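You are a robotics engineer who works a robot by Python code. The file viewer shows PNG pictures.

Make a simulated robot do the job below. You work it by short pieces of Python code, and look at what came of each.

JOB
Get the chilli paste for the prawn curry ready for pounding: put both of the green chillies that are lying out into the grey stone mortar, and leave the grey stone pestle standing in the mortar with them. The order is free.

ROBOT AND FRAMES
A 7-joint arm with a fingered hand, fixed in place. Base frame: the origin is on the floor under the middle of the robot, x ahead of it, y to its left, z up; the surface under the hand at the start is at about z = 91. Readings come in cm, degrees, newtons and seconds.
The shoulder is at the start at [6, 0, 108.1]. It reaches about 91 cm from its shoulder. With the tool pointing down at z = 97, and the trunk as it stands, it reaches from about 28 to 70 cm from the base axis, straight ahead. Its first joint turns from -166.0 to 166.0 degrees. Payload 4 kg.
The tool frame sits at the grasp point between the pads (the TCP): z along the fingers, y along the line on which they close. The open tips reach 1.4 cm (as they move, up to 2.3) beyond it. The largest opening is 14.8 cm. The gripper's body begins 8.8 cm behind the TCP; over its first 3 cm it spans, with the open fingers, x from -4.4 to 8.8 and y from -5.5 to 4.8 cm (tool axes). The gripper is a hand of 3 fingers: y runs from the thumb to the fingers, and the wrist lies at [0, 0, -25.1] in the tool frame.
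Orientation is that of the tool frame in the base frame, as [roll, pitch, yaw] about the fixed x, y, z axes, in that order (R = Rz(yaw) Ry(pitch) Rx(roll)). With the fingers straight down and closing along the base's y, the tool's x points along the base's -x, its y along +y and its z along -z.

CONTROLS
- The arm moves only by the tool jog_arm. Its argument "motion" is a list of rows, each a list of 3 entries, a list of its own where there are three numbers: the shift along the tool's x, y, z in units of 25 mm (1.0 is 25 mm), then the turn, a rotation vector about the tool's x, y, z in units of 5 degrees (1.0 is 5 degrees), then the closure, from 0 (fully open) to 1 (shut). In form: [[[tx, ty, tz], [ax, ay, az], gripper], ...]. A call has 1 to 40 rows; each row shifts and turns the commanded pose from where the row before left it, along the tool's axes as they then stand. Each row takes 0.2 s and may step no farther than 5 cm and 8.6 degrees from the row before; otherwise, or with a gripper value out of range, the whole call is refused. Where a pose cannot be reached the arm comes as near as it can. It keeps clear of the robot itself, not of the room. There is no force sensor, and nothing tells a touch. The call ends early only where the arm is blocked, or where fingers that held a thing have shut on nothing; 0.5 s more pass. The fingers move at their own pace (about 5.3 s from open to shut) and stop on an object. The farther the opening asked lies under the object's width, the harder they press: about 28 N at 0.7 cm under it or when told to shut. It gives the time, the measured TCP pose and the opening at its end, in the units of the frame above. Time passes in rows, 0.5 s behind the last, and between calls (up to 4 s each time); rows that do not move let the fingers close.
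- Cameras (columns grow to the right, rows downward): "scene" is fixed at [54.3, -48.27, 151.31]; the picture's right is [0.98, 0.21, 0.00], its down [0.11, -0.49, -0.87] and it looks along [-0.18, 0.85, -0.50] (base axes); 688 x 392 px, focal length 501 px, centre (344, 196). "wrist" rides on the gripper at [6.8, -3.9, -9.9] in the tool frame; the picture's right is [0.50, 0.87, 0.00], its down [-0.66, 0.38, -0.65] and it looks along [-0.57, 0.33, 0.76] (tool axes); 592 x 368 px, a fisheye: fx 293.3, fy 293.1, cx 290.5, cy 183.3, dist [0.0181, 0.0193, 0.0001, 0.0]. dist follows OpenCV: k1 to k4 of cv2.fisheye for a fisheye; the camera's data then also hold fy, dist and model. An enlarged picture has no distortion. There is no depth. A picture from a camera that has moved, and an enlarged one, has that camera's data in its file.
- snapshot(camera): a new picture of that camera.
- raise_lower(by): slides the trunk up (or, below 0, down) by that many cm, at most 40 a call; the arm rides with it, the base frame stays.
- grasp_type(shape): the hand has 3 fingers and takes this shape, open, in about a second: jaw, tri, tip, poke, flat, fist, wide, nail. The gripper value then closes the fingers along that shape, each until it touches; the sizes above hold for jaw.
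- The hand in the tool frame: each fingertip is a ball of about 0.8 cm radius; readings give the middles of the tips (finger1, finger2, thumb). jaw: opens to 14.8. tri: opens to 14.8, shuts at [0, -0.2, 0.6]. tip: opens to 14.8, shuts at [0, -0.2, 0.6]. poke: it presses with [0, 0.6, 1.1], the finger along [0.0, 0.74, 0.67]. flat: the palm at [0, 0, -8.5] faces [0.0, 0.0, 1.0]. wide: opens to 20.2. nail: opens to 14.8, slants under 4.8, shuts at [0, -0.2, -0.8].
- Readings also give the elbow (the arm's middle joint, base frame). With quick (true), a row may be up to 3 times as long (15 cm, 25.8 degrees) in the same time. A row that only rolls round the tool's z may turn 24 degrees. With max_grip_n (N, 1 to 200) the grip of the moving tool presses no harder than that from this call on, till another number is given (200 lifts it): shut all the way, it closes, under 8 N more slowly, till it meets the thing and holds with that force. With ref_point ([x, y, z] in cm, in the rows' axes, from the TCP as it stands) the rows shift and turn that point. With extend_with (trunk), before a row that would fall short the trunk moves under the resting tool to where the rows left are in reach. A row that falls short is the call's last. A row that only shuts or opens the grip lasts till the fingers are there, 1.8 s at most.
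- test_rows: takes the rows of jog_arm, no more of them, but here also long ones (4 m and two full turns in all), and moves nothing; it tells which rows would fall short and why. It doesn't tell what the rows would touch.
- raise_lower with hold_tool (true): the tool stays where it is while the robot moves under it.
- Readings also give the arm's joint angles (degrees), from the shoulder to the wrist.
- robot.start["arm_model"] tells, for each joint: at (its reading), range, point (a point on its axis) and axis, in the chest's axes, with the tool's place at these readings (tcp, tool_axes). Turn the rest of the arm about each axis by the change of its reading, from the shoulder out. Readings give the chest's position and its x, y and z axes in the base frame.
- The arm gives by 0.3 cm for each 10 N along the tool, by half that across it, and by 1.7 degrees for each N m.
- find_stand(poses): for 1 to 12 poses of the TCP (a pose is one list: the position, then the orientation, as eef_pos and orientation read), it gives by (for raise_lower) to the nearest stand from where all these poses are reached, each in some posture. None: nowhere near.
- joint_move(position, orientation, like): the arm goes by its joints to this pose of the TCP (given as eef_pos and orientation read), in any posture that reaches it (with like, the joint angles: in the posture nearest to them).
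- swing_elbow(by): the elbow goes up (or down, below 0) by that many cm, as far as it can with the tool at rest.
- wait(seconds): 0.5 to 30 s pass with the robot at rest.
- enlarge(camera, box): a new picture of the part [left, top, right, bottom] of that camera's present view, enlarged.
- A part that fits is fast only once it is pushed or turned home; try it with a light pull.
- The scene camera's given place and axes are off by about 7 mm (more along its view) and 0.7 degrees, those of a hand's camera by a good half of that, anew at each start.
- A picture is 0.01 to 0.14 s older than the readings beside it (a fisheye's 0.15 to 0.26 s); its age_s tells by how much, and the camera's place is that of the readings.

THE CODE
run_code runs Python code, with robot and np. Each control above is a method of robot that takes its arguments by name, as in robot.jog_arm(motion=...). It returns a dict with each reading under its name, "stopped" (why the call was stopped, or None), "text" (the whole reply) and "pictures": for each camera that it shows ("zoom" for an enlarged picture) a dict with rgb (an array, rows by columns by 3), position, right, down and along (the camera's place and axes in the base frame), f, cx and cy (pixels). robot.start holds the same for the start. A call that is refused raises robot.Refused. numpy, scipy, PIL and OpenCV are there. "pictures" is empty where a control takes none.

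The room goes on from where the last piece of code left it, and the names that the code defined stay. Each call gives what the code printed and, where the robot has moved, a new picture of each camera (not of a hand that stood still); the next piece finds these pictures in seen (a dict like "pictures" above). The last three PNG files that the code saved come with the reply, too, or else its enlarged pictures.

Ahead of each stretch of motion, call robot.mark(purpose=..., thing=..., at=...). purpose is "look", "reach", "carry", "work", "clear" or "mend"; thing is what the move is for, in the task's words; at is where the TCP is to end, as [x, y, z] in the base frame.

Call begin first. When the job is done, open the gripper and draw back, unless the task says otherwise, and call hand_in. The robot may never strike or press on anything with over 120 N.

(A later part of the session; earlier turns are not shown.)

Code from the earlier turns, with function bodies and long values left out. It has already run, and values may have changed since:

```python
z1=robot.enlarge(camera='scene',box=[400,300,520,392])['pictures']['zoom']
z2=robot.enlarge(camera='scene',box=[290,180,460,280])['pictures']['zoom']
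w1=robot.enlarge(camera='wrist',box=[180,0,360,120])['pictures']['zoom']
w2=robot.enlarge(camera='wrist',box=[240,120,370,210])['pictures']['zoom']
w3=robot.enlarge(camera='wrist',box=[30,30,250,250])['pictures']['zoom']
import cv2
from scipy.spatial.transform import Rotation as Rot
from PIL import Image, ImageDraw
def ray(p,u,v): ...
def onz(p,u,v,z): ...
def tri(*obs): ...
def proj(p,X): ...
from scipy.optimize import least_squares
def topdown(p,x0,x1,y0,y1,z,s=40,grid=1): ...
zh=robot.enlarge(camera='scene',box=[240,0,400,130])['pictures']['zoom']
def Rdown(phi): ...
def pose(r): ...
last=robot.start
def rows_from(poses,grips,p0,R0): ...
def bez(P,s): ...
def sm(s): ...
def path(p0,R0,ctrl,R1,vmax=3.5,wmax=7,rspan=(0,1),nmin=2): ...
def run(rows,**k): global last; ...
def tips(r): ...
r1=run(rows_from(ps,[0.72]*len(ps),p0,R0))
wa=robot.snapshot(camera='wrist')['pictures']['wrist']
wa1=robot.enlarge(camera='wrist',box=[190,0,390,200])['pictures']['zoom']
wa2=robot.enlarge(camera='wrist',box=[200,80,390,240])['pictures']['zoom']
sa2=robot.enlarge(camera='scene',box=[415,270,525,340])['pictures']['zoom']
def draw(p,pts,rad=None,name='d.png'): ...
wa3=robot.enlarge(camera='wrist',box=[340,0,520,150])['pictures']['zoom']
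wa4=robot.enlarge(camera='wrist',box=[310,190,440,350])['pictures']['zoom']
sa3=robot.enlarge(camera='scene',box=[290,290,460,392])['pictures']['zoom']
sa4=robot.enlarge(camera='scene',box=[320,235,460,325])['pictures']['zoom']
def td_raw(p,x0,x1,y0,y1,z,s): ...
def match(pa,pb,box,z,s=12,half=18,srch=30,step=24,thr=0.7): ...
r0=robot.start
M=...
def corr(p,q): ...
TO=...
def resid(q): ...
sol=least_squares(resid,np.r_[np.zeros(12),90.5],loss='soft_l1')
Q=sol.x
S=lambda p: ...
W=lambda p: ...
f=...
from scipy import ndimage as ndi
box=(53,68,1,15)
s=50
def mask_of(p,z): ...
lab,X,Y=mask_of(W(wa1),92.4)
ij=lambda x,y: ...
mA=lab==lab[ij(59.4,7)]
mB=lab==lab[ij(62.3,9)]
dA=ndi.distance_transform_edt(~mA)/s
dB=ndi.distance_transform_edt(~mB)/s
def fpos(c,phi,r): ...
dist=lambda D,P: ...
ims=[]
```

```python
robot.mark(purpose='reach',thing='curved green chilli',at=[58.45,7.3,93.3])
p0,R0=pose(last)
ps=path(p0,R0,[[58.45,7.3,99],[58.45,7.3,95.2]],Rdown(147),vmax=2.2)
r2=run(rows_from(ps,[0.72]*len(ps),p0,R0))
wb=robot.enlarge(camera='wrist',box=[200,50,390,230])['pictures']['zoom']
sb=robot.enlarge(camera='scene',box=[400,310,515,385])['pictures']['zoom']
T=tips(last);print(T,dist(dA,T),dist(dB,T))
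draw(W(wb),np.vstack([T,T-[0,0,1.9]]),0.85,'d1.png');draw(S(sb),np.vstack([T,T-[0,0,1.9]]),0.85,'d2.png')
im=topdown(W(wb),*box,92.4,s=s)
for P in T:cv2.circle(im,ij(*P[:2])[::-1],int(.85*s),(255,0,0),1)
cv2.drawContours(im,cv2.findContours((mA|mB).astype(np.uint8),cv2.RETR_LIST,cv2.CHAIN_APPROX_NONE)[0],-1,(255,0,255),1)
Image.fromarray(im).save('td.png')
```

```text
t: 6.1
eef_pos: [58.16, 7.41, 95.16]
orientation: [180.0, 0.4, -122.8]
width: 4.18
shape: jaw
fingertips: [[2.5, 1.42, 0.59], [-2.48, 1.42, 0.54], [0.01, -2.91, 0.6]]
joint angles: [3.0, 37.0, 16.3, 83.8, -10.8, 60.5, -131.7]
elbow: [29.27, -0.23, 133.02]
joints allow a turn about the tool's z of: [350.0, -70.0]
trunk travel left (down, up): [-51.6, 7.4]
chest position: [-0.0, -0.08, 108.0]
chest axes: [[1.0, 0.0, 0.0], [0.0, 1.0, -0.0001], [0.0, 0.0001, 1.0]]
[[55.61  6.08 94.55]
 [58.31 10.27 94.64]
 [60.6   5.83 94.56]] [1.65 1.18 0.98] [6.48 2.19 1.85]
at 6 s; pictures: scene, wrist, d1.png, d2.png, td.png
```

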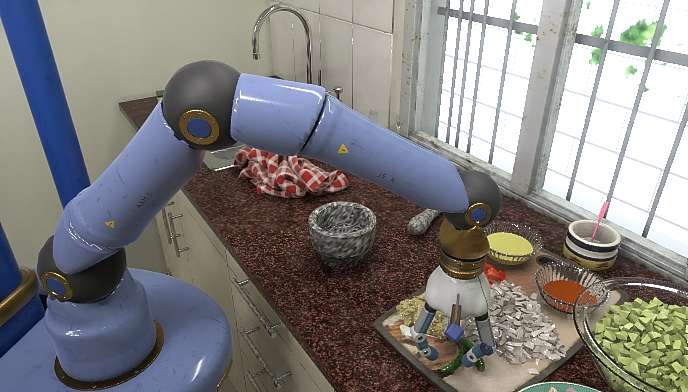

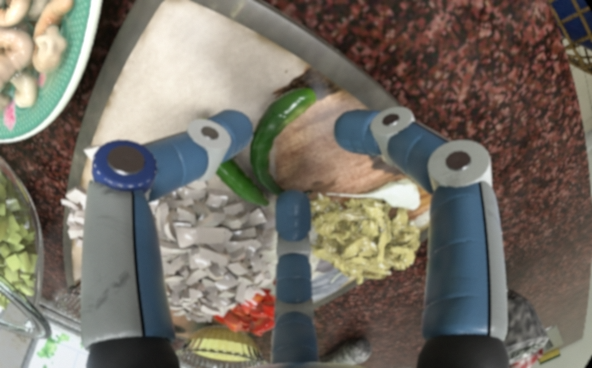

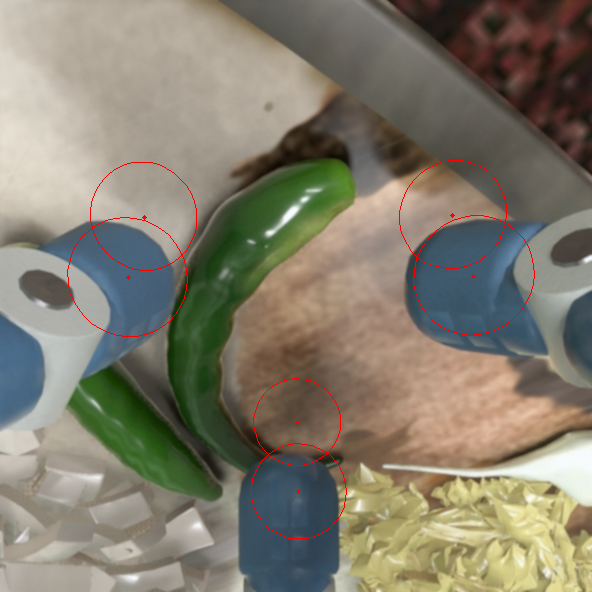

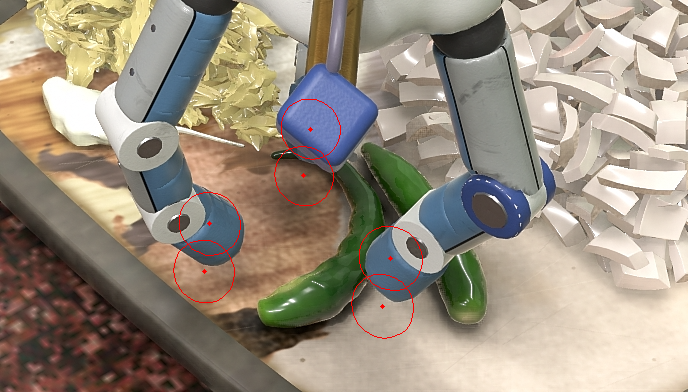

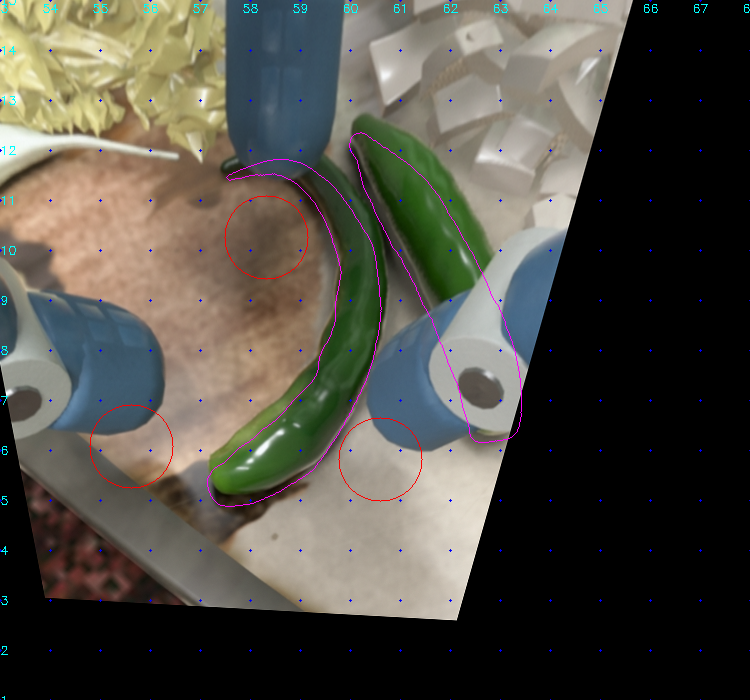

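```python
sn=robot.snapshot(camera='wrist');print(sn['text'],sn.keys())
for p,r in ((w1,r0),(wa1,r1),(wb,r2),(sn['pictures']['wrist'],r2),(seen['wrist'],r2)):
    P,R=pose(r);print(p['position'],R.inv().apply(p['position']-P),np.round(R.inv().apply(p['right']),4).tolist(),np.round(R.inv().apply(p['along']),4).tolist())
```

```text
taken dict_keys(['stopped', 'text', 'taken', 'pictures'])
[ 26.17  29.45 133.5 ] [ 6.77 -3.75 -9.99] [0.4996, 0.8663, 0.0] [-0.5664, 0.3267, 0.7566]
[ 58.48  -0.96 113.1 ] [ 6.68 -3.86 -9.99] [0.4998, 0.866, 0.0008] [-0.5668, 0.3264, 0.7564]
[ 57.93  -0.31 105.22] [  6.54  -3.99 -10.11] [0.5, 0.866, -0.0013] [-0.5657, 0.3278, 0.7566]
[ 57.93  -0.31 105.22] [  6.54  -3.99 -10.11] [0.5, 0.866, -0.0013] [-0.5657, 0.3278, 0.7566]
[ 57.93  -0.31 105.22] [  6.54  -3.99 -10.11] [0.5, 0.866, -0.0013] [-0.5657, 0.3278, 0.7566]
at 6 s; pictures: none, as the robot has not moved
```

```python
def compose(c,a,b):
    # apply the relative move a->b to pose c
    t=a[1].inv().apply(np.array(b[0])-a[0]);return c[0]+c[1].apply(t),c[1]*a[1].inv()*b[1]
c0=pose(r0);c1=compose(c0,pose(r0),([59.4,6.8,103],Rdown(143)));c2=compose(c1,pose(r1),([58.45,7.3,95.2],Rdown(147)))
for c,r,p in ((c0,r0,w1),(c1,r1,wa1),(c2,r2,wb)):
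    print(c[0],c[1].as_euler('xyz',degrees=True),r['eef_pos'],r['orientation'],p['position']-c[1].apply([6.8,-3.9,-9.9]))
al=np.array([-0.5665,0.327,0.7564]);al/=np.linalg.norm(al);ri=np.array([.5,.866,0]);ri-=al*(ri@al);ri/=np.linalg.norm(ri);dn=np.cross(al,ri)
def at(p,c):
    o=dict(p);o['position']=c[0]+c[1].apply([6.8,-3.92,-9.9]);o['right'],o['down'],o['along']=c[1].apply([ri,dn,al]);return o
CP={id(r0):c0,id(r1):c1,id(r2):c2}
MB=[]
for pa,ra,pb,rb in [(z1,None,wa1,r1),(z1,None,wb,r2),(wa1,r1,wb,r2)]:
    A_=S(pa) if ra is None else W(at(pa,CP[id(ra)]));B_=W(at(pb,CP[id(rb)]))
    for cx_,cy_ in [(56.5,10.3),(57.8,9),(57,9.6),(55.5,10.4)]:
        bx=(cx_-1.8,cx_+1.8,cy_-1.8,cy_+1.8)
        A=f(td_raw(A_,*bx,91.8,30)[0]);B=f(td_raw(B_,*bx,91.8,30)[0])
        c=cv2.matchTemplate(B,A[24:84,24:84],cv2.TM_CCOEFF_NORMED);a,b=np.unravel_index(c.argmax(),c.shape)
        d=np.array([(b-24)/30,-(a-24)/30,0]);print(round(float(c.max()),2),d,end=' | ')
        if c.max()>0.6: MB.append((pa,ra,proj(A_,[cx_,cy_,91.8])[0],pb,rb,proj(B_,d+[cx_,cy_,91.8])[0]))
    print()
MB.append((wa1,r1,np.array([325,167]),wb,r2,np.array([268.5,106])))
def resid(q):
    qs,qw,zc,zb=q[:6],q[6:12],q[12],q[13];cache={}
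    PP={k:(c[0]+q[14+6*i:17+6*i],c[1]*Rot.from_rotvec(np.radians(q[17+6*i:20+6*i]))) for i,(k,c) in enumerate(CP.items())}
    def C(p,r):
        if id(p) not in cache: cache[id(p)]=corr(p,qs) if r is None else corr(at(p,PP[id(r)]),qw)
        return cache[id(p)]
    R=[]
    for MM,z,sg in ((M,zc,.25),(MB,zb,.06)):
        for pa,ra,ua,pb,rb,ub in MM: R+=list((onz(C(pa,ra),*ua,z)-onz(C(pb,rb),*ub,z))[:2]/sg)
    for p,k,r,uv in TO:
        c=C(p,None if k=='s' else r);P=PP[id(r)]
        for X_,u in zip(P[0]+P[1].apply(r['fingertips']),uv):
            o,d=ray(c,*u);R+=list(np.cross(X_-o,d)/0.06)
    R+=list(qs/np.array([.5,.5,.9,.6,.6,.6]))+list(qw/np.array([.3,.3,.5,.35,.35,.35]))+list(q[14:]/np.tile([.08,.08,.08,.15,.15,.15],len(CP)))
    return np.array(R)
sol=least_squares(resid,np.r_[Q[:13],91.8,np.zeros(18)],loss='soft_l1');Q=sol.x;print(Q)
im=topdown(W(at(wb,c2)),*box,92.4,s=s)
T=c2[0]+c2[1].apply(r2['fingertips']);print(T)
for P in T:cv2.circle(im,ij(*P[:2])[::-1],int(.85*s),(255,0,0),1)
cv2.drawContours(im,cv2.findContours((mA|mB).astype(np.uint8),cv2.RETR_LIST,cv2.CHAIN_APPROX_NONE)[0],-1,(255,0,255),1)
Image.fromarray(im).save('td.png')
draw(W(at(wb,c2)),np.vstack([T,T-[0,0,1.9]]),0.85,'d1.png')
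```

```text
[ 32.94  33.22 123.52] [179.9   0.  180. ] [32.94, 33.22, 123.52] [179.9, 0.0, 180.0] [ 32.97  33.37 123.61]
[ 59.4   6.8 103. ] [-180.    0. -127.] [59.42, 6.65, 103.08] [-180.0, -0.3, -127.3] [ 59.46   6.82 103.2 ]
[58.45  7.48 95.12] [-179.98    0.3  -122.7 ] [58.16, 7.41, 95.16] [180.0, 0.4, -122.8] [58.35  7.56 95.35]
0.51 [ 0.   -0.07  0.  ] | 0.98 [-0.07 -0.03  0.  ] | 0.71 [-0.03 -0.07  0.  ] | 0.41 [-0.13 -0.3   0.  ] | 
0.94 [0.1  0.03 0.  ] | 0.72 [0.13 0.03 0.  ] | 0.77 [0.1  0.03 0.  ] | 0.94 [0.1  0.03 0.  ] | 
0.48 [0.17 0.13 0.  ] | 0.7 [0.2  0.07 0.  ] | 0.59 [0.17 0.1  0.  ] | 0.42 [0.33 0.4  0.  ] | 
[ 0.15  0.08  0.57  0.48 -0.03  0.16 -0.19  0.18  0.28 -0.01  0.21  0.26
 90.84 92.02  0.01 -0.02 -0.01  0.04 -0.   -0.11  0.07  0.03  0.03 -0.12
 -0.02  0.17 -0.11 -0.01 -0.01 -0.01  0.01  0.01]
[[55.91  6.14 94.52]
 [58.6  10.33 94.59]
 [60.9   5.9  94.52]]
at 6 s; pictures: td.png, d1.png
```

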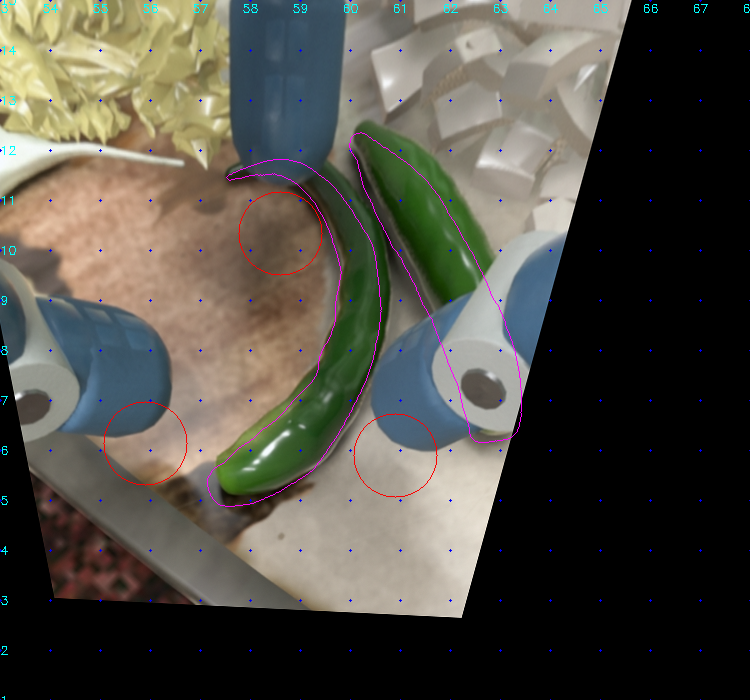

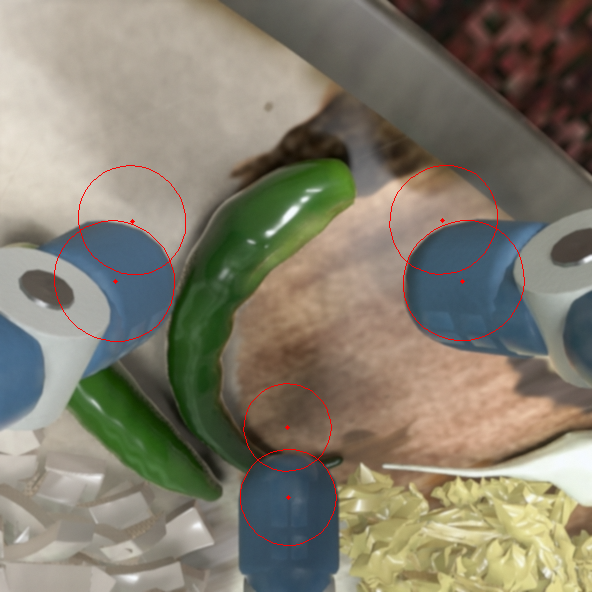

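```python
cmd=c2
def go(ps,grips,**k):
    global cmd
    if np.isscalar(grips):grips=[grips]*len(ps)
    r=run(rows_from(ps,grips,*cmd),**k);cmd=ps[-1];print('cmd',cmd[0],cmd[1].as_euler('xyz',degrees=True),'stopped',r['stopped']);return r
robot.mark(purpose='reach',thing='curved green chilli',at=[58.42,7.35,93.42])
ps=path(*cmd,[[58.42,7.35,94.2],[58.42,7.35,93.42]],Rdown(147),vmax=0.9)
r3=go(ps+[ps[-1]]*3,[0.72]*(len(ps)+1)+[1,1],max_grip_n=6);c3=cmd
wc=robot.enlarge(camera='wrist',box=[200,50,390,230])['pictures']['zoom']
sc=robot.enlarge(camera='scene',box=[400,310,515,385])['pictures']['zoom']
```

```text
t: 9.1
eef_pos: [58.13, 7.29, 93.56]
orientation: [-179.9, 0.4, -122.8]
width: 1.25
shape: jaw
fingertips: [[0.65, 0.51, 0.54], [-0.58, 0.46, 0.42], [0.0, -2.1, 0.57]]
joint angles: [3.0, 38.1, 16.0, 84.9, -11.3, 58.3, -131.4]
elbow: [29.56, -0.22, 132.3]
joints allow a turn about the tool's z of: [350.0, -70.0]
trunk travel left (down, up): [-51.6, 7.4]
chest position: [-0.0, -0.09, 108.0]
chest axes: [[1.0, 0.0, 0.0], [0.0, 1.0, 0.0], [0.0, 0.0, 1.0]]
cmd [58.42  7.35 93.42] [-180.    0. -123.] stopped None
at 10 s; pictures: scene, wrist, 029_zoom.png, 030_zoom.png
```

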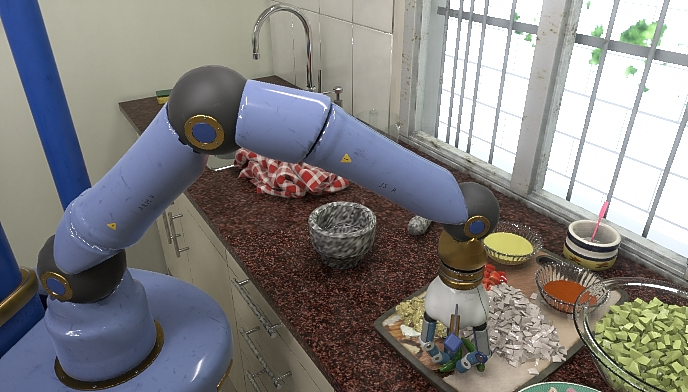

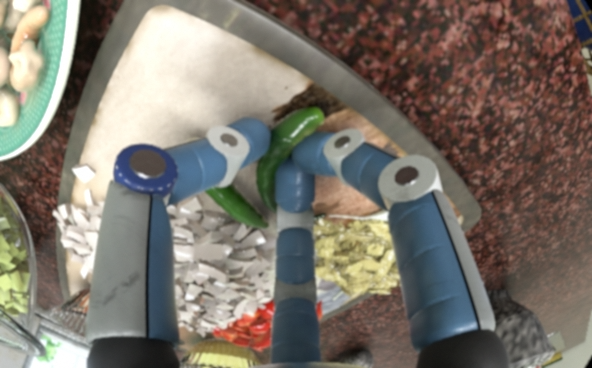

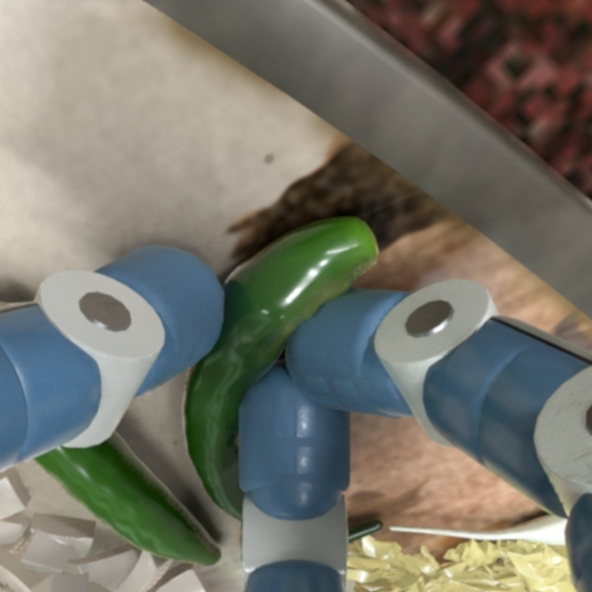

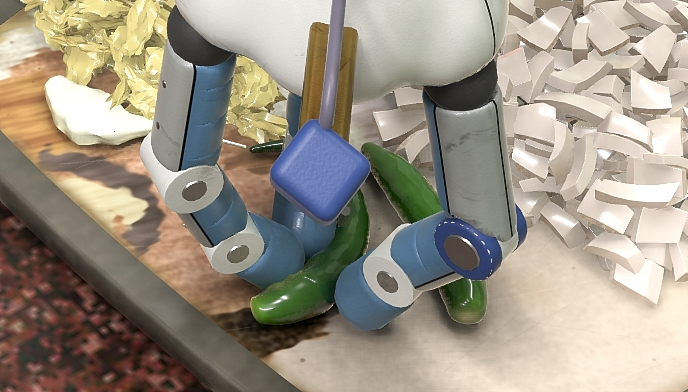

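```python
tl=lambda X,c:c[1].inv().apply(X-c[0])
wf=seen['wrist']
for nm,a,b in (('thumb mid',(458,252),(wf,145,163)),('thumb dist',(388,286),(wc,105,311)),('f1 mid',(196,190),(wf,406,176)),('f1 dist',(239,254),(wc,430,318))):
    X_,e=tri((S(sc),*a),(W(at(b[0],c3)),*b[1:]));print(nm,tl(X_,c3),e)
for nm,a,b in (('thumb mid',(486,210),(wa,125,158)),('thumb dist',(417,247),(wb,47,288))):
    X_,e=tri((S(sb),*a),(W(at(b[0],c2)),*b[1:]));print(nm,tl(X_,c2),e)
W1=W(at(w1,c0));W2=W(at(w2,c0));Z2=S(z2)
ros=[(83,160),(95,132),(130,103),(175,89),(225,85),(280,94),(325,116),(348,150)]
row=[(285,120),(210,137),(150,190),(116,280),(132,365),(190,440),(290,478),(370,455),(432,385),(447,310),(425,225),(365,150)]
ris=[(111,160),(120,130),(160,106),(218,98),(275,108),(310,130),(323,158),(305,186),(260,205),(215,210),(165,204),(128,186)]
riw=[(285,152),(200,176),(150,230),(132,300),(160,378),(220,432),(300,452),(375,421),(414,340),(404,255),(355,184)]
fl=[(292,197),(240,220),(222,268),(245,325),(300,353),(350,327),(364,280),(342,222)]
def circ(p,pts,z):
    P=np.array([onz(p,u,v,z) for u,v in pts]);r=least_squares(lambda q:np.hypot(P[:,0]-q[0],P[:,1]-q[1])-q[2],[*P[:,:2].mean(0),5]);return r.x
for z in (99,99.5,100,100.5): print(z,circ(Z2,ros,z),circ(W1,row,z),circ(Z2,ris,z),circ(W1,riw,z))
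for z in (92,93,94,95): print(z,onz(W1,293,279,z),circ(W1,fl,z))
def ring(p,specs):
    im=np.ascontiguousarray(p['rgb']).copy()
    for x,y,z,r in specs:
        t=np.linspace(0,6.283,80);cv2.polylines(im,[np.round(proj(p,np.stack([x+r*np.cos(t),y+r*np.sin(t),z+0*t],1))).astype(np.int32)],True,(255,0,0),1)
    return im
sp=[(36.6,31.2,99.7,5.2),(36.6,31.2,99.7,6.2),(36.6,31.2,93,2.9),(36.6,31.2,90.85,4.4)]
Image.fromarray(ring(Z2,sp)).save('d1.png');Image.fromarray(ring(W1,sp)).save('d2.png')
```

```text
thumb mid [ 1.14 -5.04 -4.34] [0.01, 0.01]
thumb dist [ 0.6  -3.01 -1.04] [0.02, 0.02]
f1 mid [ 3.75  1.43 -3.73] [0.01, 0.01]
f1 dist [ 2.4   0.66 -0.82] [0.01, 0.01]
thumb mid [ 1.14 -5.56 -4.45] [0.02, 0.02]
thumb dist [ 0.87 -3.75 -1.5 ] [0.02, 0.02]
99 [36.48 32.8   6.53] [36.95 31.69  6.6 ] [36.45 32.8   5.24] [36.94 31.42  5.59]
99.5 [36.65 32.02  6.47] [36.79 31.65  6.5 ] [36.62 32.02  5.19] [36.79 31.39  5.51]
100 [36.82 31.24  6.41] [36.64 31.62  6.41] [36.79 31.25  5.14] [36.64 31.36  5.43]
100.5 [36.99 30.47  6.34] [36.49 31.58  6.31] [36.96 30.47  5.09] [36.49 31.33  5.35]
92 [37.08 31.69 92.  ] [37.07 31.73  3.31]
93 [36.83 31.63 93.  ] [36.81 31.67  3.23]
94 [36.57 31.57 94.  ] [36.55 31.61  3.15]
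95 [36.32 31.51 95.  ] [36.3  31.55  3.07]
at 10 s; pictures: d1.png, d2.png
```

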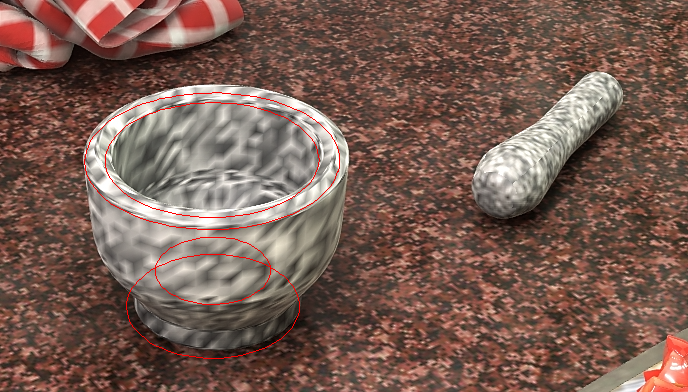

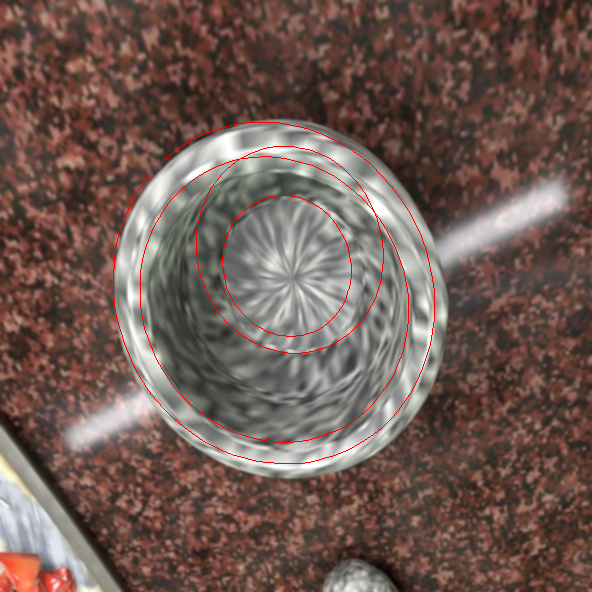

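```python
MC=np.array([36.72,31.5])
def Rplace(L,lean):
    # tool x along the pestle (head->end); pestle leans 'lean' deg from the vertical toward azimuth L
    return Rdown(L-90)*Rot.from_rotvec([0,np.radians(90-lean),0])
print(Rplace(90,25).as_matrix())
for L in (69,90,105,120,135):
    R=Rplace(L,25);u=np.array([np.cos(np.radians(L)),np.sin(np.radians(L))])
    P=np.r_[MC+1.6*u,95.2]+R.apply([9.8,0,0])
    wp=[(np.array([58,7,106.]),Rdown(147)),(np.r_[MC,106],Rdown(100)),(np.array([62,8,100.]),Rdown(80)),(np.r_[MC,106],Rdown(-20)),(np.array([54,51.6,100]),Rdown(-21)),(np.array([54,51.6,92.5]),Rdown(-21)),(np.array([54,51.6,102]),Rdown(-21)),(P+[0,0,9],R),(P,R)]
    t=robot.test_rows(motion=rows_from(wp,[1]*len(wp),*cmd));print(L,P,t['text'],[k for k in t])
```

```text
[[ 0.    1.    0.  ]
 [ 0.42  0.    0.91]
 [ 0.91  0.   -0.42]]
69 [ 38.78  36.86 104.08] would fall short: row 5, 6, 7, 8 (row 5: the arm is stretched; short by 6.8 cm and 0.0 degrees; another posture of the arm reaches the last pose; with extend_with the robot looks for a place from which the rows are in reach)
fingertips at the last pose, as now bent (base frame): [[39.5, 37.3, 104.5], [39.2, 36.9, 103.4], [37.0, 38.1, 103.9]] ['stopped', 'text', 'would fall short', 'fingertips at the last pose, as now bent (base frame)', 'pictures']
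90 [ 36.72  37.24 104.08] would fall short: row 5, 6, 7, 8 (row 5: the arm is stretched; short by 6.8 cm and 0.0 degrees; another posture of the arm reaches the last pose; with extend_with the robot looks for a place from which the rows are in reach)
fingertips at the last pose, as now bent (base frame): [[37.2, 37.9, 104.5], [37.1, 37.4, 103.4], [34.6, 37.8, 103.9]] ['stopped', 'text', 'would fall short', 'fingertips at the last pose, as now bent (base frame)', 'pictures']
105 [ 35.23  37.05 104.08] would fall short: row 5, 6, 7, 8 (row 5: the arm is stretched; short by 6.8 cm and 0.0 degrees; another posture of the arm reaches the last pose; with extend_with the robot looks for a place from which the rows are in reach)
fingertips at the last pose, as now bent (base frame): [[35.5, 37.9, 104.5], [35.5, 37.3, 103.4], [33.0, 37.0, 103.9]] ['stopped', 'text', 'would fall short', 'fingertips at the last pose, as now bent (base frame)', 'pictures']
120 [ 33.85  36.47 104.08] would fall short: row 5, 6, 7, 8 (row 5: the arm is stretched; short by 6.8 cm and 0.0 degrees; another posture of the arm reaches the last pose; with extend_with the robot looks for a place from which the rows are in reach)
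fingertips at the last pose, as now bent (base frame): [[33.9, 37.3, 104.5], [34.1, 36.8, 103.4], [31.7, 35.9, 103.9]] ['stopped', 'text', 'would fall short', 'fingertips at the last pose, as now bent (base frame)', 'pictures']
135 [ 32.66  35.56 104.08] would fall short: row 5, 6, 7, 8 (row 5: the arm is stretched; short by 6.8 cm and 0.0 degrees; another posture of the arm reaches the last pose; with extend_with the robot looks for a place from which the rows are in reach)
fingertips at the last pose, as now bent (base frame): [[32.5, 36.4, 104.5], [32.8, 36.0, 103.4], [30.8, 34.5, 103.9]] ['stopped', 'text', 'would fall short', 'fingertips at the last pose, as now bent (base frame)', 'pictures']
at 10 s; pictures: scene, wrist
```

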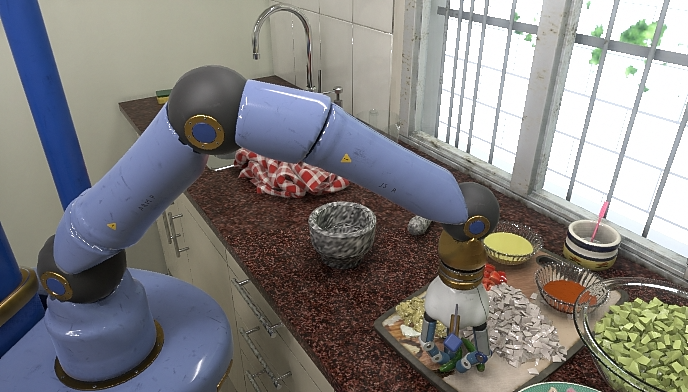

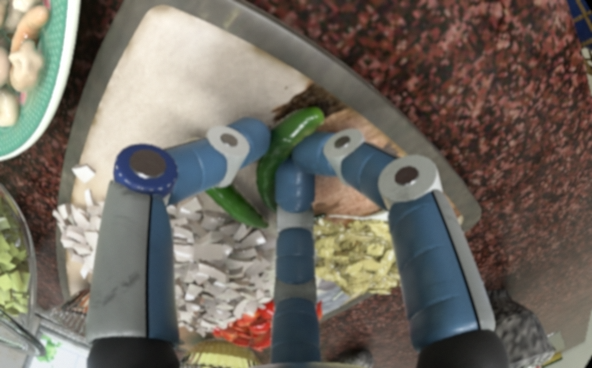

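```python
def leaned(R,az,ang):
    # wrist leans toward azimuth az by ang
    return Rot.from_rotvec(np.radians(ang)*np.array([-np.sin(np.radians(az)),np.cos(np.radians(az)),0]))*R
Rp=leaned(Rdown(-21),219,18);print(Rp.apply([0,0,-25.1]))
for L in (69,90,105,120,135):
    R=Rplace(L,12);u=np.array([np.cos(np.radians(L)),np.sin(np.radians(L))])
    P=np.r_[MC+5.7*u,104]
    G=np.array([54,51.4,92.9])
    wp=[(np.array([58,7,106.]),Rdown(147)),(np.r_[MC,106],Rdown(100)),(np.array([62,8,100.]),Rdown(80)),(np.r_[MC,106],Rdown(-20)),(G+Rp.apply([0,0,-8]),Rp),(G,Rp),(G+Rp.apply([0,0,-8]),Rp),(P+[0,0,9],R),(P,R)]
    t=robot.test_rows(motion=rows_from(wp,[1]*len(wp),*cmd));print(L,P,t['text'].split('\n')[0])
```

```text
[-6.03 -4.88 23.87]
69 [ 38.76  36.82 104.  ] every row is in reach
90 [ 36.72  37.2  104.  ] every row is in reach
105 [ 35.24  37.01 104.  ] every row is in reach
120 [ 33.87  36.44 104.  ] every row is in reach
135 [ 32.69  35.53 104.  ] every row is in reach
at 10 s; pictures: scene, wrist
```

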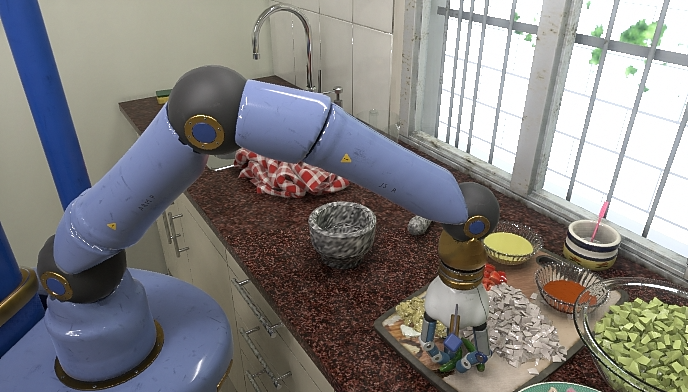

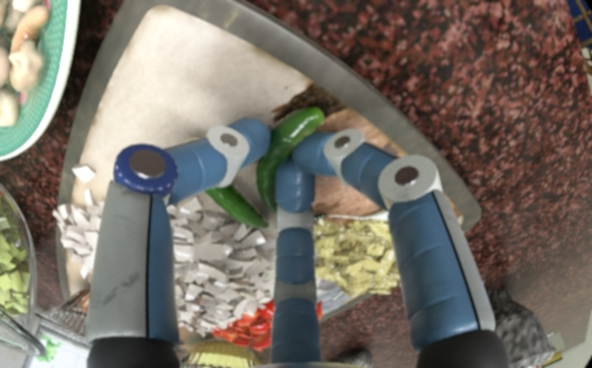

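```python
robot.mark(purpose='carry',thing='curved green chilli',at=[36.4,31.1,98.1])
p0=cmd[0]
ps=path(*cmd,[p0+[0,0,9],p0+[0,0,15],[38,29.5,111],[36.4,31.1,104]],Rdown(84),vmax=3.2,rspan=(0.2,0.95))
print(np.array([p for p,_ in ps]))
r4=go(ps,1);c4=cmd
wd=robot.enlarge(camera='wrist',box=[170,0,410,240])['pictures']['zoom']
sd=robot.enlarge(camera='scene',box=[270,170,420,270])['pictures']['zoom']
sB=robot.enlarge(camera='scene',box=[410,310,525,385])['pictures']['zoom']
```

```text
[[ 58.42   7.35  93.72]
 [ 58.42   7.35  94.6 ]
 [ 58.39   7.38  95.97]
 [ 58.26   7.52  97.77]
 [ 57.86   7.96  99.88]
 [ 56.99   8.9  102.02]
 [ 55.61  10.4  103.87]
 [ 53.87  12.28 105.31]
 [ 51.91  14.4  106.36]
 [ 49.84  16.64 107.11]
 [ 47.74  18.92 107.58]
 [ 45.66  21.17 107.81]
 [ 43.65  23.33 107.83]
 [ 41.78  25.35 107.63]
 [ 40.1   27.16 107.24]
 [ 38.66  28.7  106.64]
 [ 37.54  29.9  105.87]
 [ 36.81  30.67 105.  ]
 [ 36.48  31.02 104.28]
 [ 36.4   31.1  104.  ]]
t: 14.0
eef_pos: [36.31, 31.12, 104.13]
orientation: [-179.8, -0.1, 174.0]
width: 1.25
shape: jaw
fingertips: [[0.65, 0.51, 0.54], [-0.58, 0.46, 0.42], [0.04, -2.04, 0.56]]
joint angles: [-30.1, 16.5, 19.0, 99.0, -5.8, 65.6, -33.2]
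elbow: [16.41, 7.49, 139.52]
joints allow a turn about the tool's z of: [220.0, -190.0]
trunk travel left (down, up): [-51.6, 7.4]
chest position: [-0.0, -0.07, 108.0]
chest axes: [[1.0, 0.0, -0.0001], [0.0, 1.0, -0.0002], [0.0001, 0.0002, 1.0]]
cmd [ 36.4  31.1 104. ] [180.   0. 174.] stopped None
at 14 s; pictures: scene, wrist, 045_zoom.png, 046_zoom.png, 047_zoom.png
```

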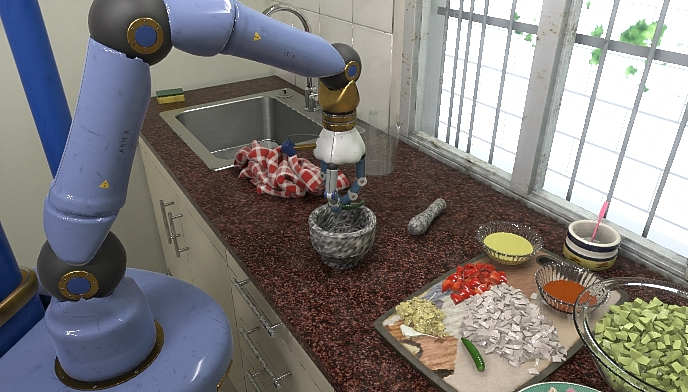

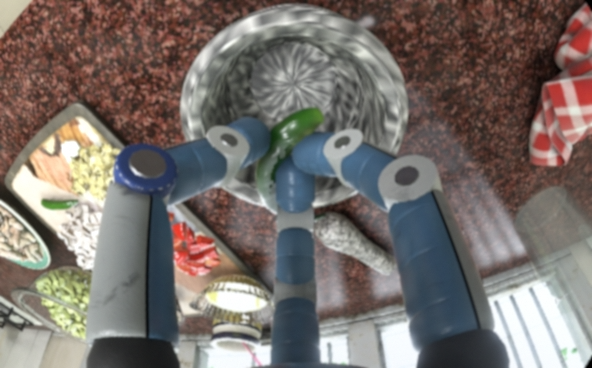

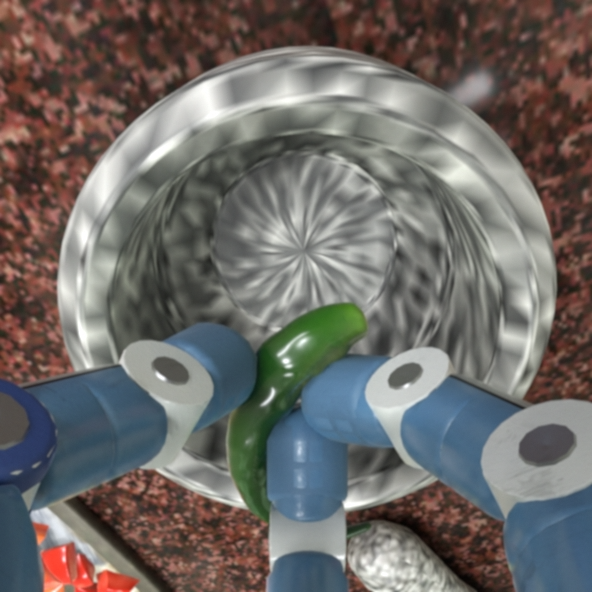

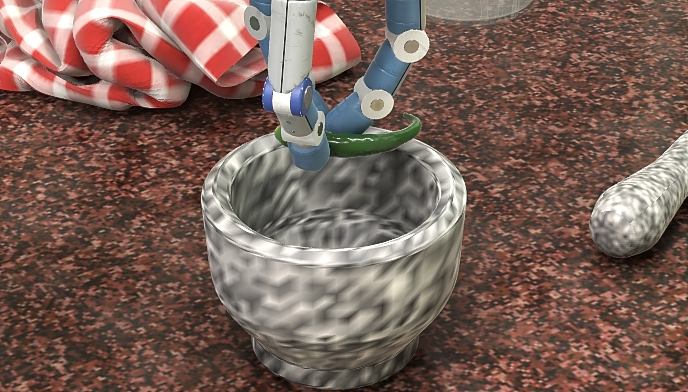

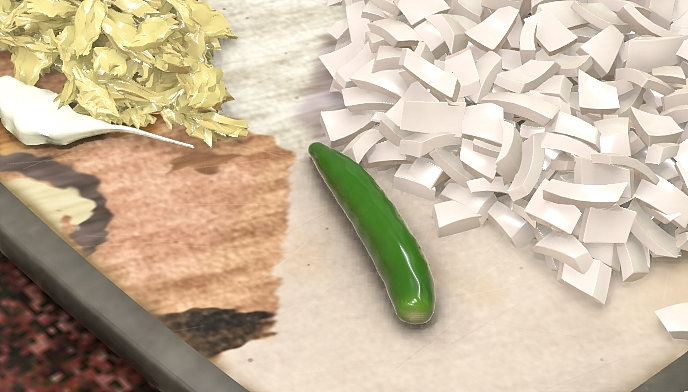

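```python
WD=W(at(wd,c4))
print('floor centre',tri((W1,293,279),(WD,305,250)))
rod=[(310,46),(215,65),(130,122),(75,205),(58,290),(72,365),(240,500),(380,503),(535,385),(556,280),(520,170),(430,78)]
rid=[(310,96),(220,115),(150,170),(108,250),(108,330),(515,330),(510,230),(465,155),(400,112)]
rid2=[(310,130),(230,143),(160,190),(120,270),(500,290),(470,200),(400,147)]
fld=[(305,152),(245,175),(214,240),(235,305),(385,290),(396,235),(365,175)]
for z in (99,99.5,100):print(z,circ(WD,rod,z),circ(W1,row,z),circ(WD,rid,z),circ(WD,rid2,z))
for z in (92,92.5,93,93.5,94):print(z,circ(WD,fld,z),circ(W1,fl,z),onz(WD,305,250,z))
print('tip',tri((S(sd),404,115),(WD,370,526)))
sp=[(*MC,99.9,5.4),(*MC,99.5,6.45),(*MC,93,3.2),(*MC,99,4.9),(*MC,95,4.4)]
Image.fromarray(ring(S(sd),sp)).save('d1.png');Image.fromarray(ring(WD,sp)).save('d2.png')
```

```text
floor centre (array([36.91, 31.6 , 92.87]), [0.06, 0.06])
99 [37.14 31.64  6.76] [36.95 31.69  6.6 ] [36.78 31.57  5.61] [37.05 31.6   5.26]
99.5 [36.89 31.51  6.54] [36.79 31.65  6.5 ] [36.54 31.45  5.42] [36.8  31.48  5.08]
100 [36.63 31.39  6.31] [36.64 31.62  6.41] [36.29 31.32  5.23] [36.54 31.35  4.91]
92 [37.38 31.77  3.41] [37.07 31.73  3.31] [37.26 31.72 92.  ]
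92.5 [37.2  31.68  3.33] [36.94 31.7   3.27] [37.09 31.63 92.5 ]
93 [37.02 31.59  3.26] [36.81 31.67  3.23] [36.91 31.54 93.  ]
93.5 [36.85 31.5   3.18] [36.68 31.64  3.19] [36.74 31.45 93.5 ]
94 [36.67 31.41  3.1 ] [36.55 31.61  3.15] [36.56 31.37 94.  ]
tip (array([ 39.64,  34.54, 102.76]), [0.02, 0.02])
at 14 s; pictures: d1.png, d2.png
```

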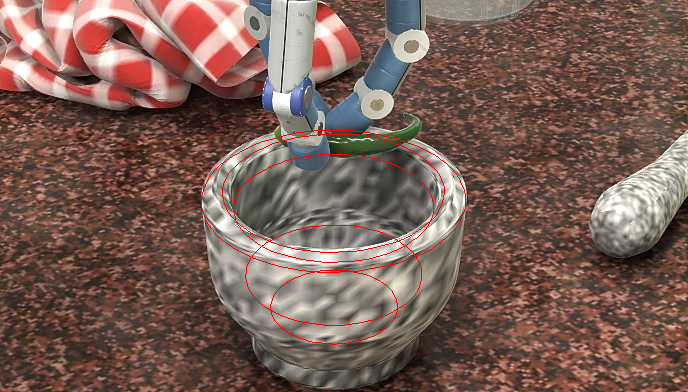

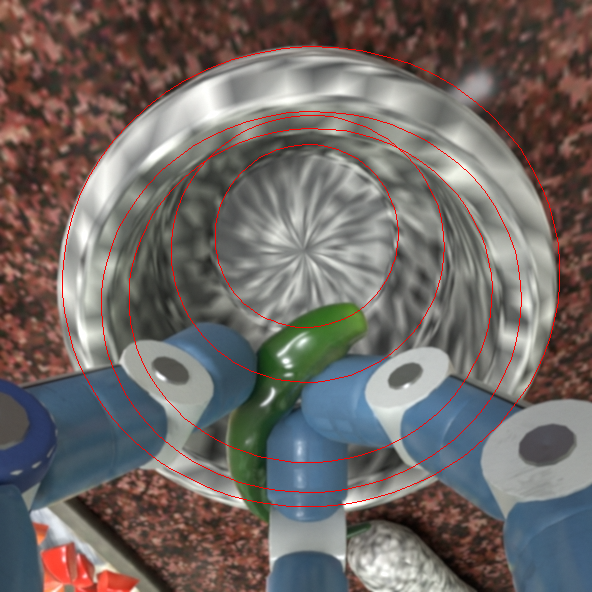

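```python
MC=np.array([36.75,31.47])
robot.mark(purpose='carry',thing='curved green chilli',at=[36.5,31.25,98.2])
ps=path(*cmd,[[36.5,31.25,98.2]],Rdown(84),vmax=1.7)
r5=go(ps+[ps[-1]]*2,[1]*(len(ps)+1)+[0.78]);c5=cmd
we=robot.enlarge(camera='wrist',box=[170,20,410,260])['pictures']['zoom']
se=robot.enlarge(camera='scene',box=[270,170,420,270])['pictures']['zoom']
```

```text
t: 16.7
eef_pos: [36.56, 31.23, 98.23]
orientation: [-179.8, -0.1, 174.0]
width: 3.27
shape: jaw
fingertips: [[1.85, 0.98, 0.49], [-2.11, 1.19, 0.58], [0.06, -2.24, 0.42]]
joint angles: [-30.6, 20.8, 18.4, 104.2, -7.7, 56.3, -31.8]
elbow: [18.51, 8.79, 138.31]
joints allow a turn about the tool's z of: [220.0, -180.0]
trunk travel left (down, up): [-51.6, 7.4]
chest position: [0.02, -0.09, 108.0]
chest axes: [[1.0, -0.0001, -0.0003], [0.0001, 1.0, 0.0], [0.0003, 0.0, 1.0]]
cmd [36.5  31.25 98.2 ] [180.   0. 174.] stopped None
at 17 s; pictures: scene, wrist, 050_zoom.png, 051_zoom.png
```

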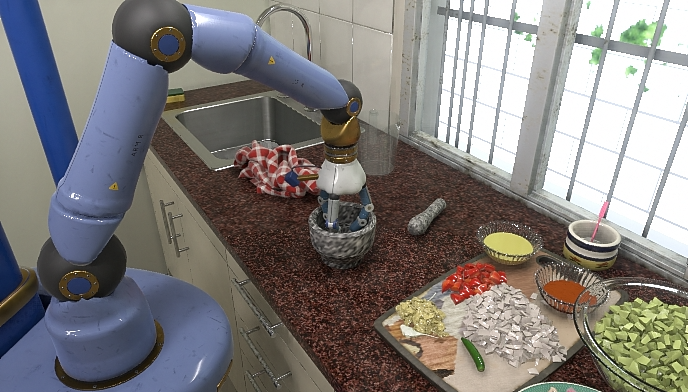

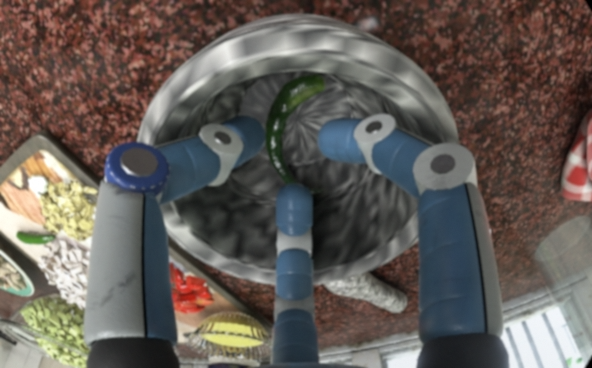

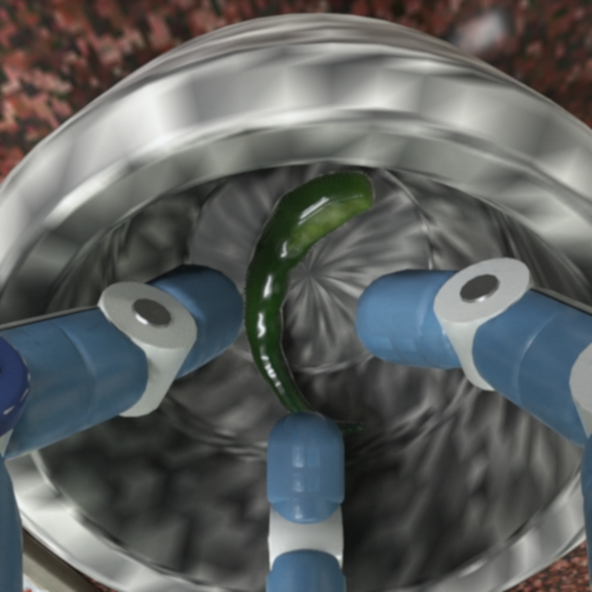

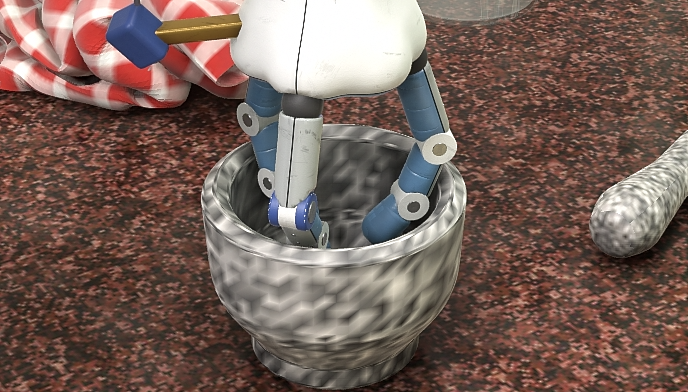

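```python
print('onion corner',tri((S(sB),441,236),(W(at(wa2,c1)),172,228)))
lab,X,Y=mask_of(W(at(wa1,c1)),92.65);mB=lab==lab[ij(62.3,9)];dB=ndi.distance_transform_edt(~mB)/s
ims=[]
for ty in (8.4,8.8):
    so=least_squares(lambda q:np.r_[dist(dB,fpos(q[:2],q[2],q[3]))-0.8,fpos(q[:2],q[2],q[3])[1,1]-ty],[62,8,80,1.9],diff_step=1e-3)
    q=so.x;print(ty,q,so.fun)
    im=topdown(S(sB),*box,92.0,s=s)
    cv2.drawContours(im,cv2.findContours((mB).astype(np.uint8),cv2.RETR_LIST,cv2.CHAIN_APPROX_NONE)[0],-1,(255,0,255),1)
    n=np.array([np.cos(np.radians(q[2]-60)),np.sin(np.radians(q[2]-60))])
    for c,r,col in ((q[:2],q[3],(255,0,0)),(q[:2]-0.25*n,2.6,(0,0,255))):
        for P in fpos(c,q[2],r):cv2.circle(im,ij(*P)[::-1],int(.85*s),col,1)
    print(q[:2]-0.25*n)
    ims.append(im[50:600,200:750])
Image.fromarray(np.hstack(ims)).save('td.png')
Image.fromarray(topdown(W(at(we,c5)),31,43,25.5,37.5,94,s=s)).save('d1.png')
```

```text
onion corner (array([64.28, 13.91, 87.96]), [0.25, 0.25])
8.4 [62.11  7.63 83.31  1.95] [-0. -0. -0.  0.]
[61.88  7.53]
8.8 [61.88  8.05 81.73  2.03] [ 0. -0. -0. -0.]
[61.65  7.96]
at 17 s; pictures: td.png, d1.png
```

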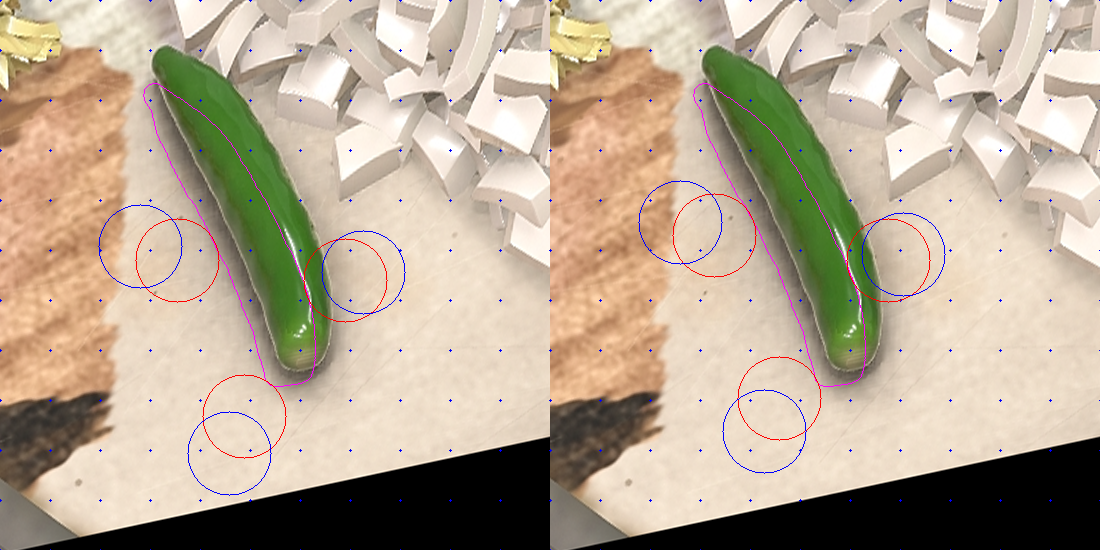

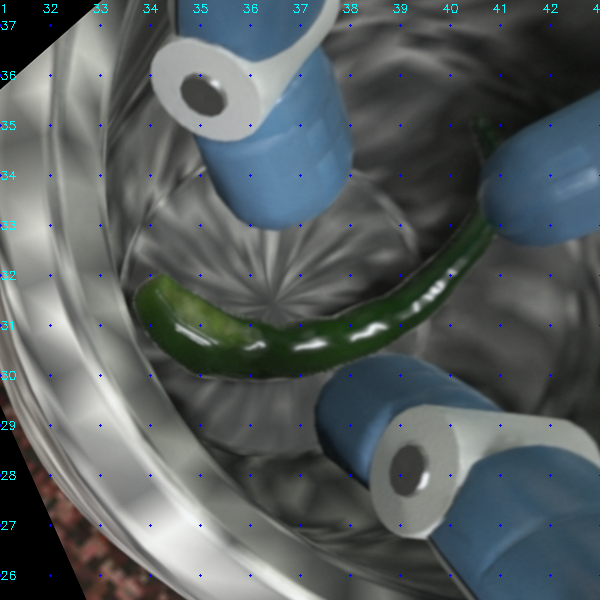

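```python
robot.mark(purpose='reach',thing='straight green chilli',at=[61.85,8.0,93.42])
p0=cmd[0]
ps=path(*cmd,[p0+[0,0,7],p0+[0,0,14],[61.85,8.0,112],[61.85,8.0,104],[61.85,8.0,96.2]],Rdown(80),vmax=3.6)
print(np.array([p for p,_ in ps]))
r6=go(ps,[0.78]*6+[0.755]*(len(ps)-6));c6=cmd
wg=robot.enlarge(camera='wrist',box=[200,50,390,230])['pictures']['zoom']
sg=robot.enlarge(camera='scene',box=[410,305,535,385])['pictures']['zoom']
T=cmd[0]+cmd[1].apply(last['fingertips']);print(T)
draw(W(at(wg,c6)),np.vstack([T,T-[0,0,2.8]]),0.85,'d1.png');draw(S(sg),np.vstack([T,T-[0,0,2.8]]),0.85,'d2.png')
im=topdown(W(at(wg,c6)),*box,92.65,s=s)
for P in T:cv2.circle(im,ij(*P[:2])[::-1],int(.85*s),(255,0,0),1)
Image.fromarray(im).save('td.png')
```

```text
[[ 36.5   31.25  98.54]
 [ 36.51  31.24  99.53]
 [ 36.63  31.13 101.07]
 [ 37.09  30.7  103.02]
 [ 38.19  29.7  104.98]
 [ 39.91  28.12 106.57]
 [ 42.05  26.16 107.71]
 [ 44.44  23.96 108.44]
 [ 46.99  21.63 108.79]
 [ 49.6   19.23 108.8 ]
 [ 52.2   16.85 108.47]
 [ 54.71  14.55 107.78]
 [ 57.03  12.42 106.7 ]
 [ 59.03  10.58 105.18]
 [ 60.54   9.2  103.24]
 [ 61.41   8.4  101.07]
 [ 61.76   8.09  99.08]
 [ 61.84   8.01  97.53]
 [ 61.85   8.    96.54]
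 [ 61.85   8.    96.2 ]]
t: 21.2
eef_pos: [61.74, 7.96, 96.18]
orientation: [-180.0, -0.3, 170.2]
width: 3.37
shape: jaw
fingertips: [[2.32, 1.3, 0.59], [-2.2, 1.24, 0.74], [-0.04, -2.54, 0.56]]
joint angles: [-4.2, 42.2, 6.5, 71.0, -4.6, 67.3, -69.4]
elbow: [31.24, 2.44, 130.53]
joints allow a turn about the tool's z of: [270.0, -120.0]
trunk travel left (down, up): [-51.6, 7.4]
chest position: [-0.0, -0.08, 108.02]
chest axes: [[1.0, 0.0, -0.0001], [0.0, 1.0, -0.0001], [0.0001, 0.0001, 1.0]]
cmd [61.85  8.   96.2 ] [180.   0. 170.] stopped None
[[59.79  9.68 95.61]
 [64.23  8.84 95.46]
 [61.45  5.49 95.64]]
at 21 s; pictures: scene, wrist, d1.png, d2.png, td.png
```

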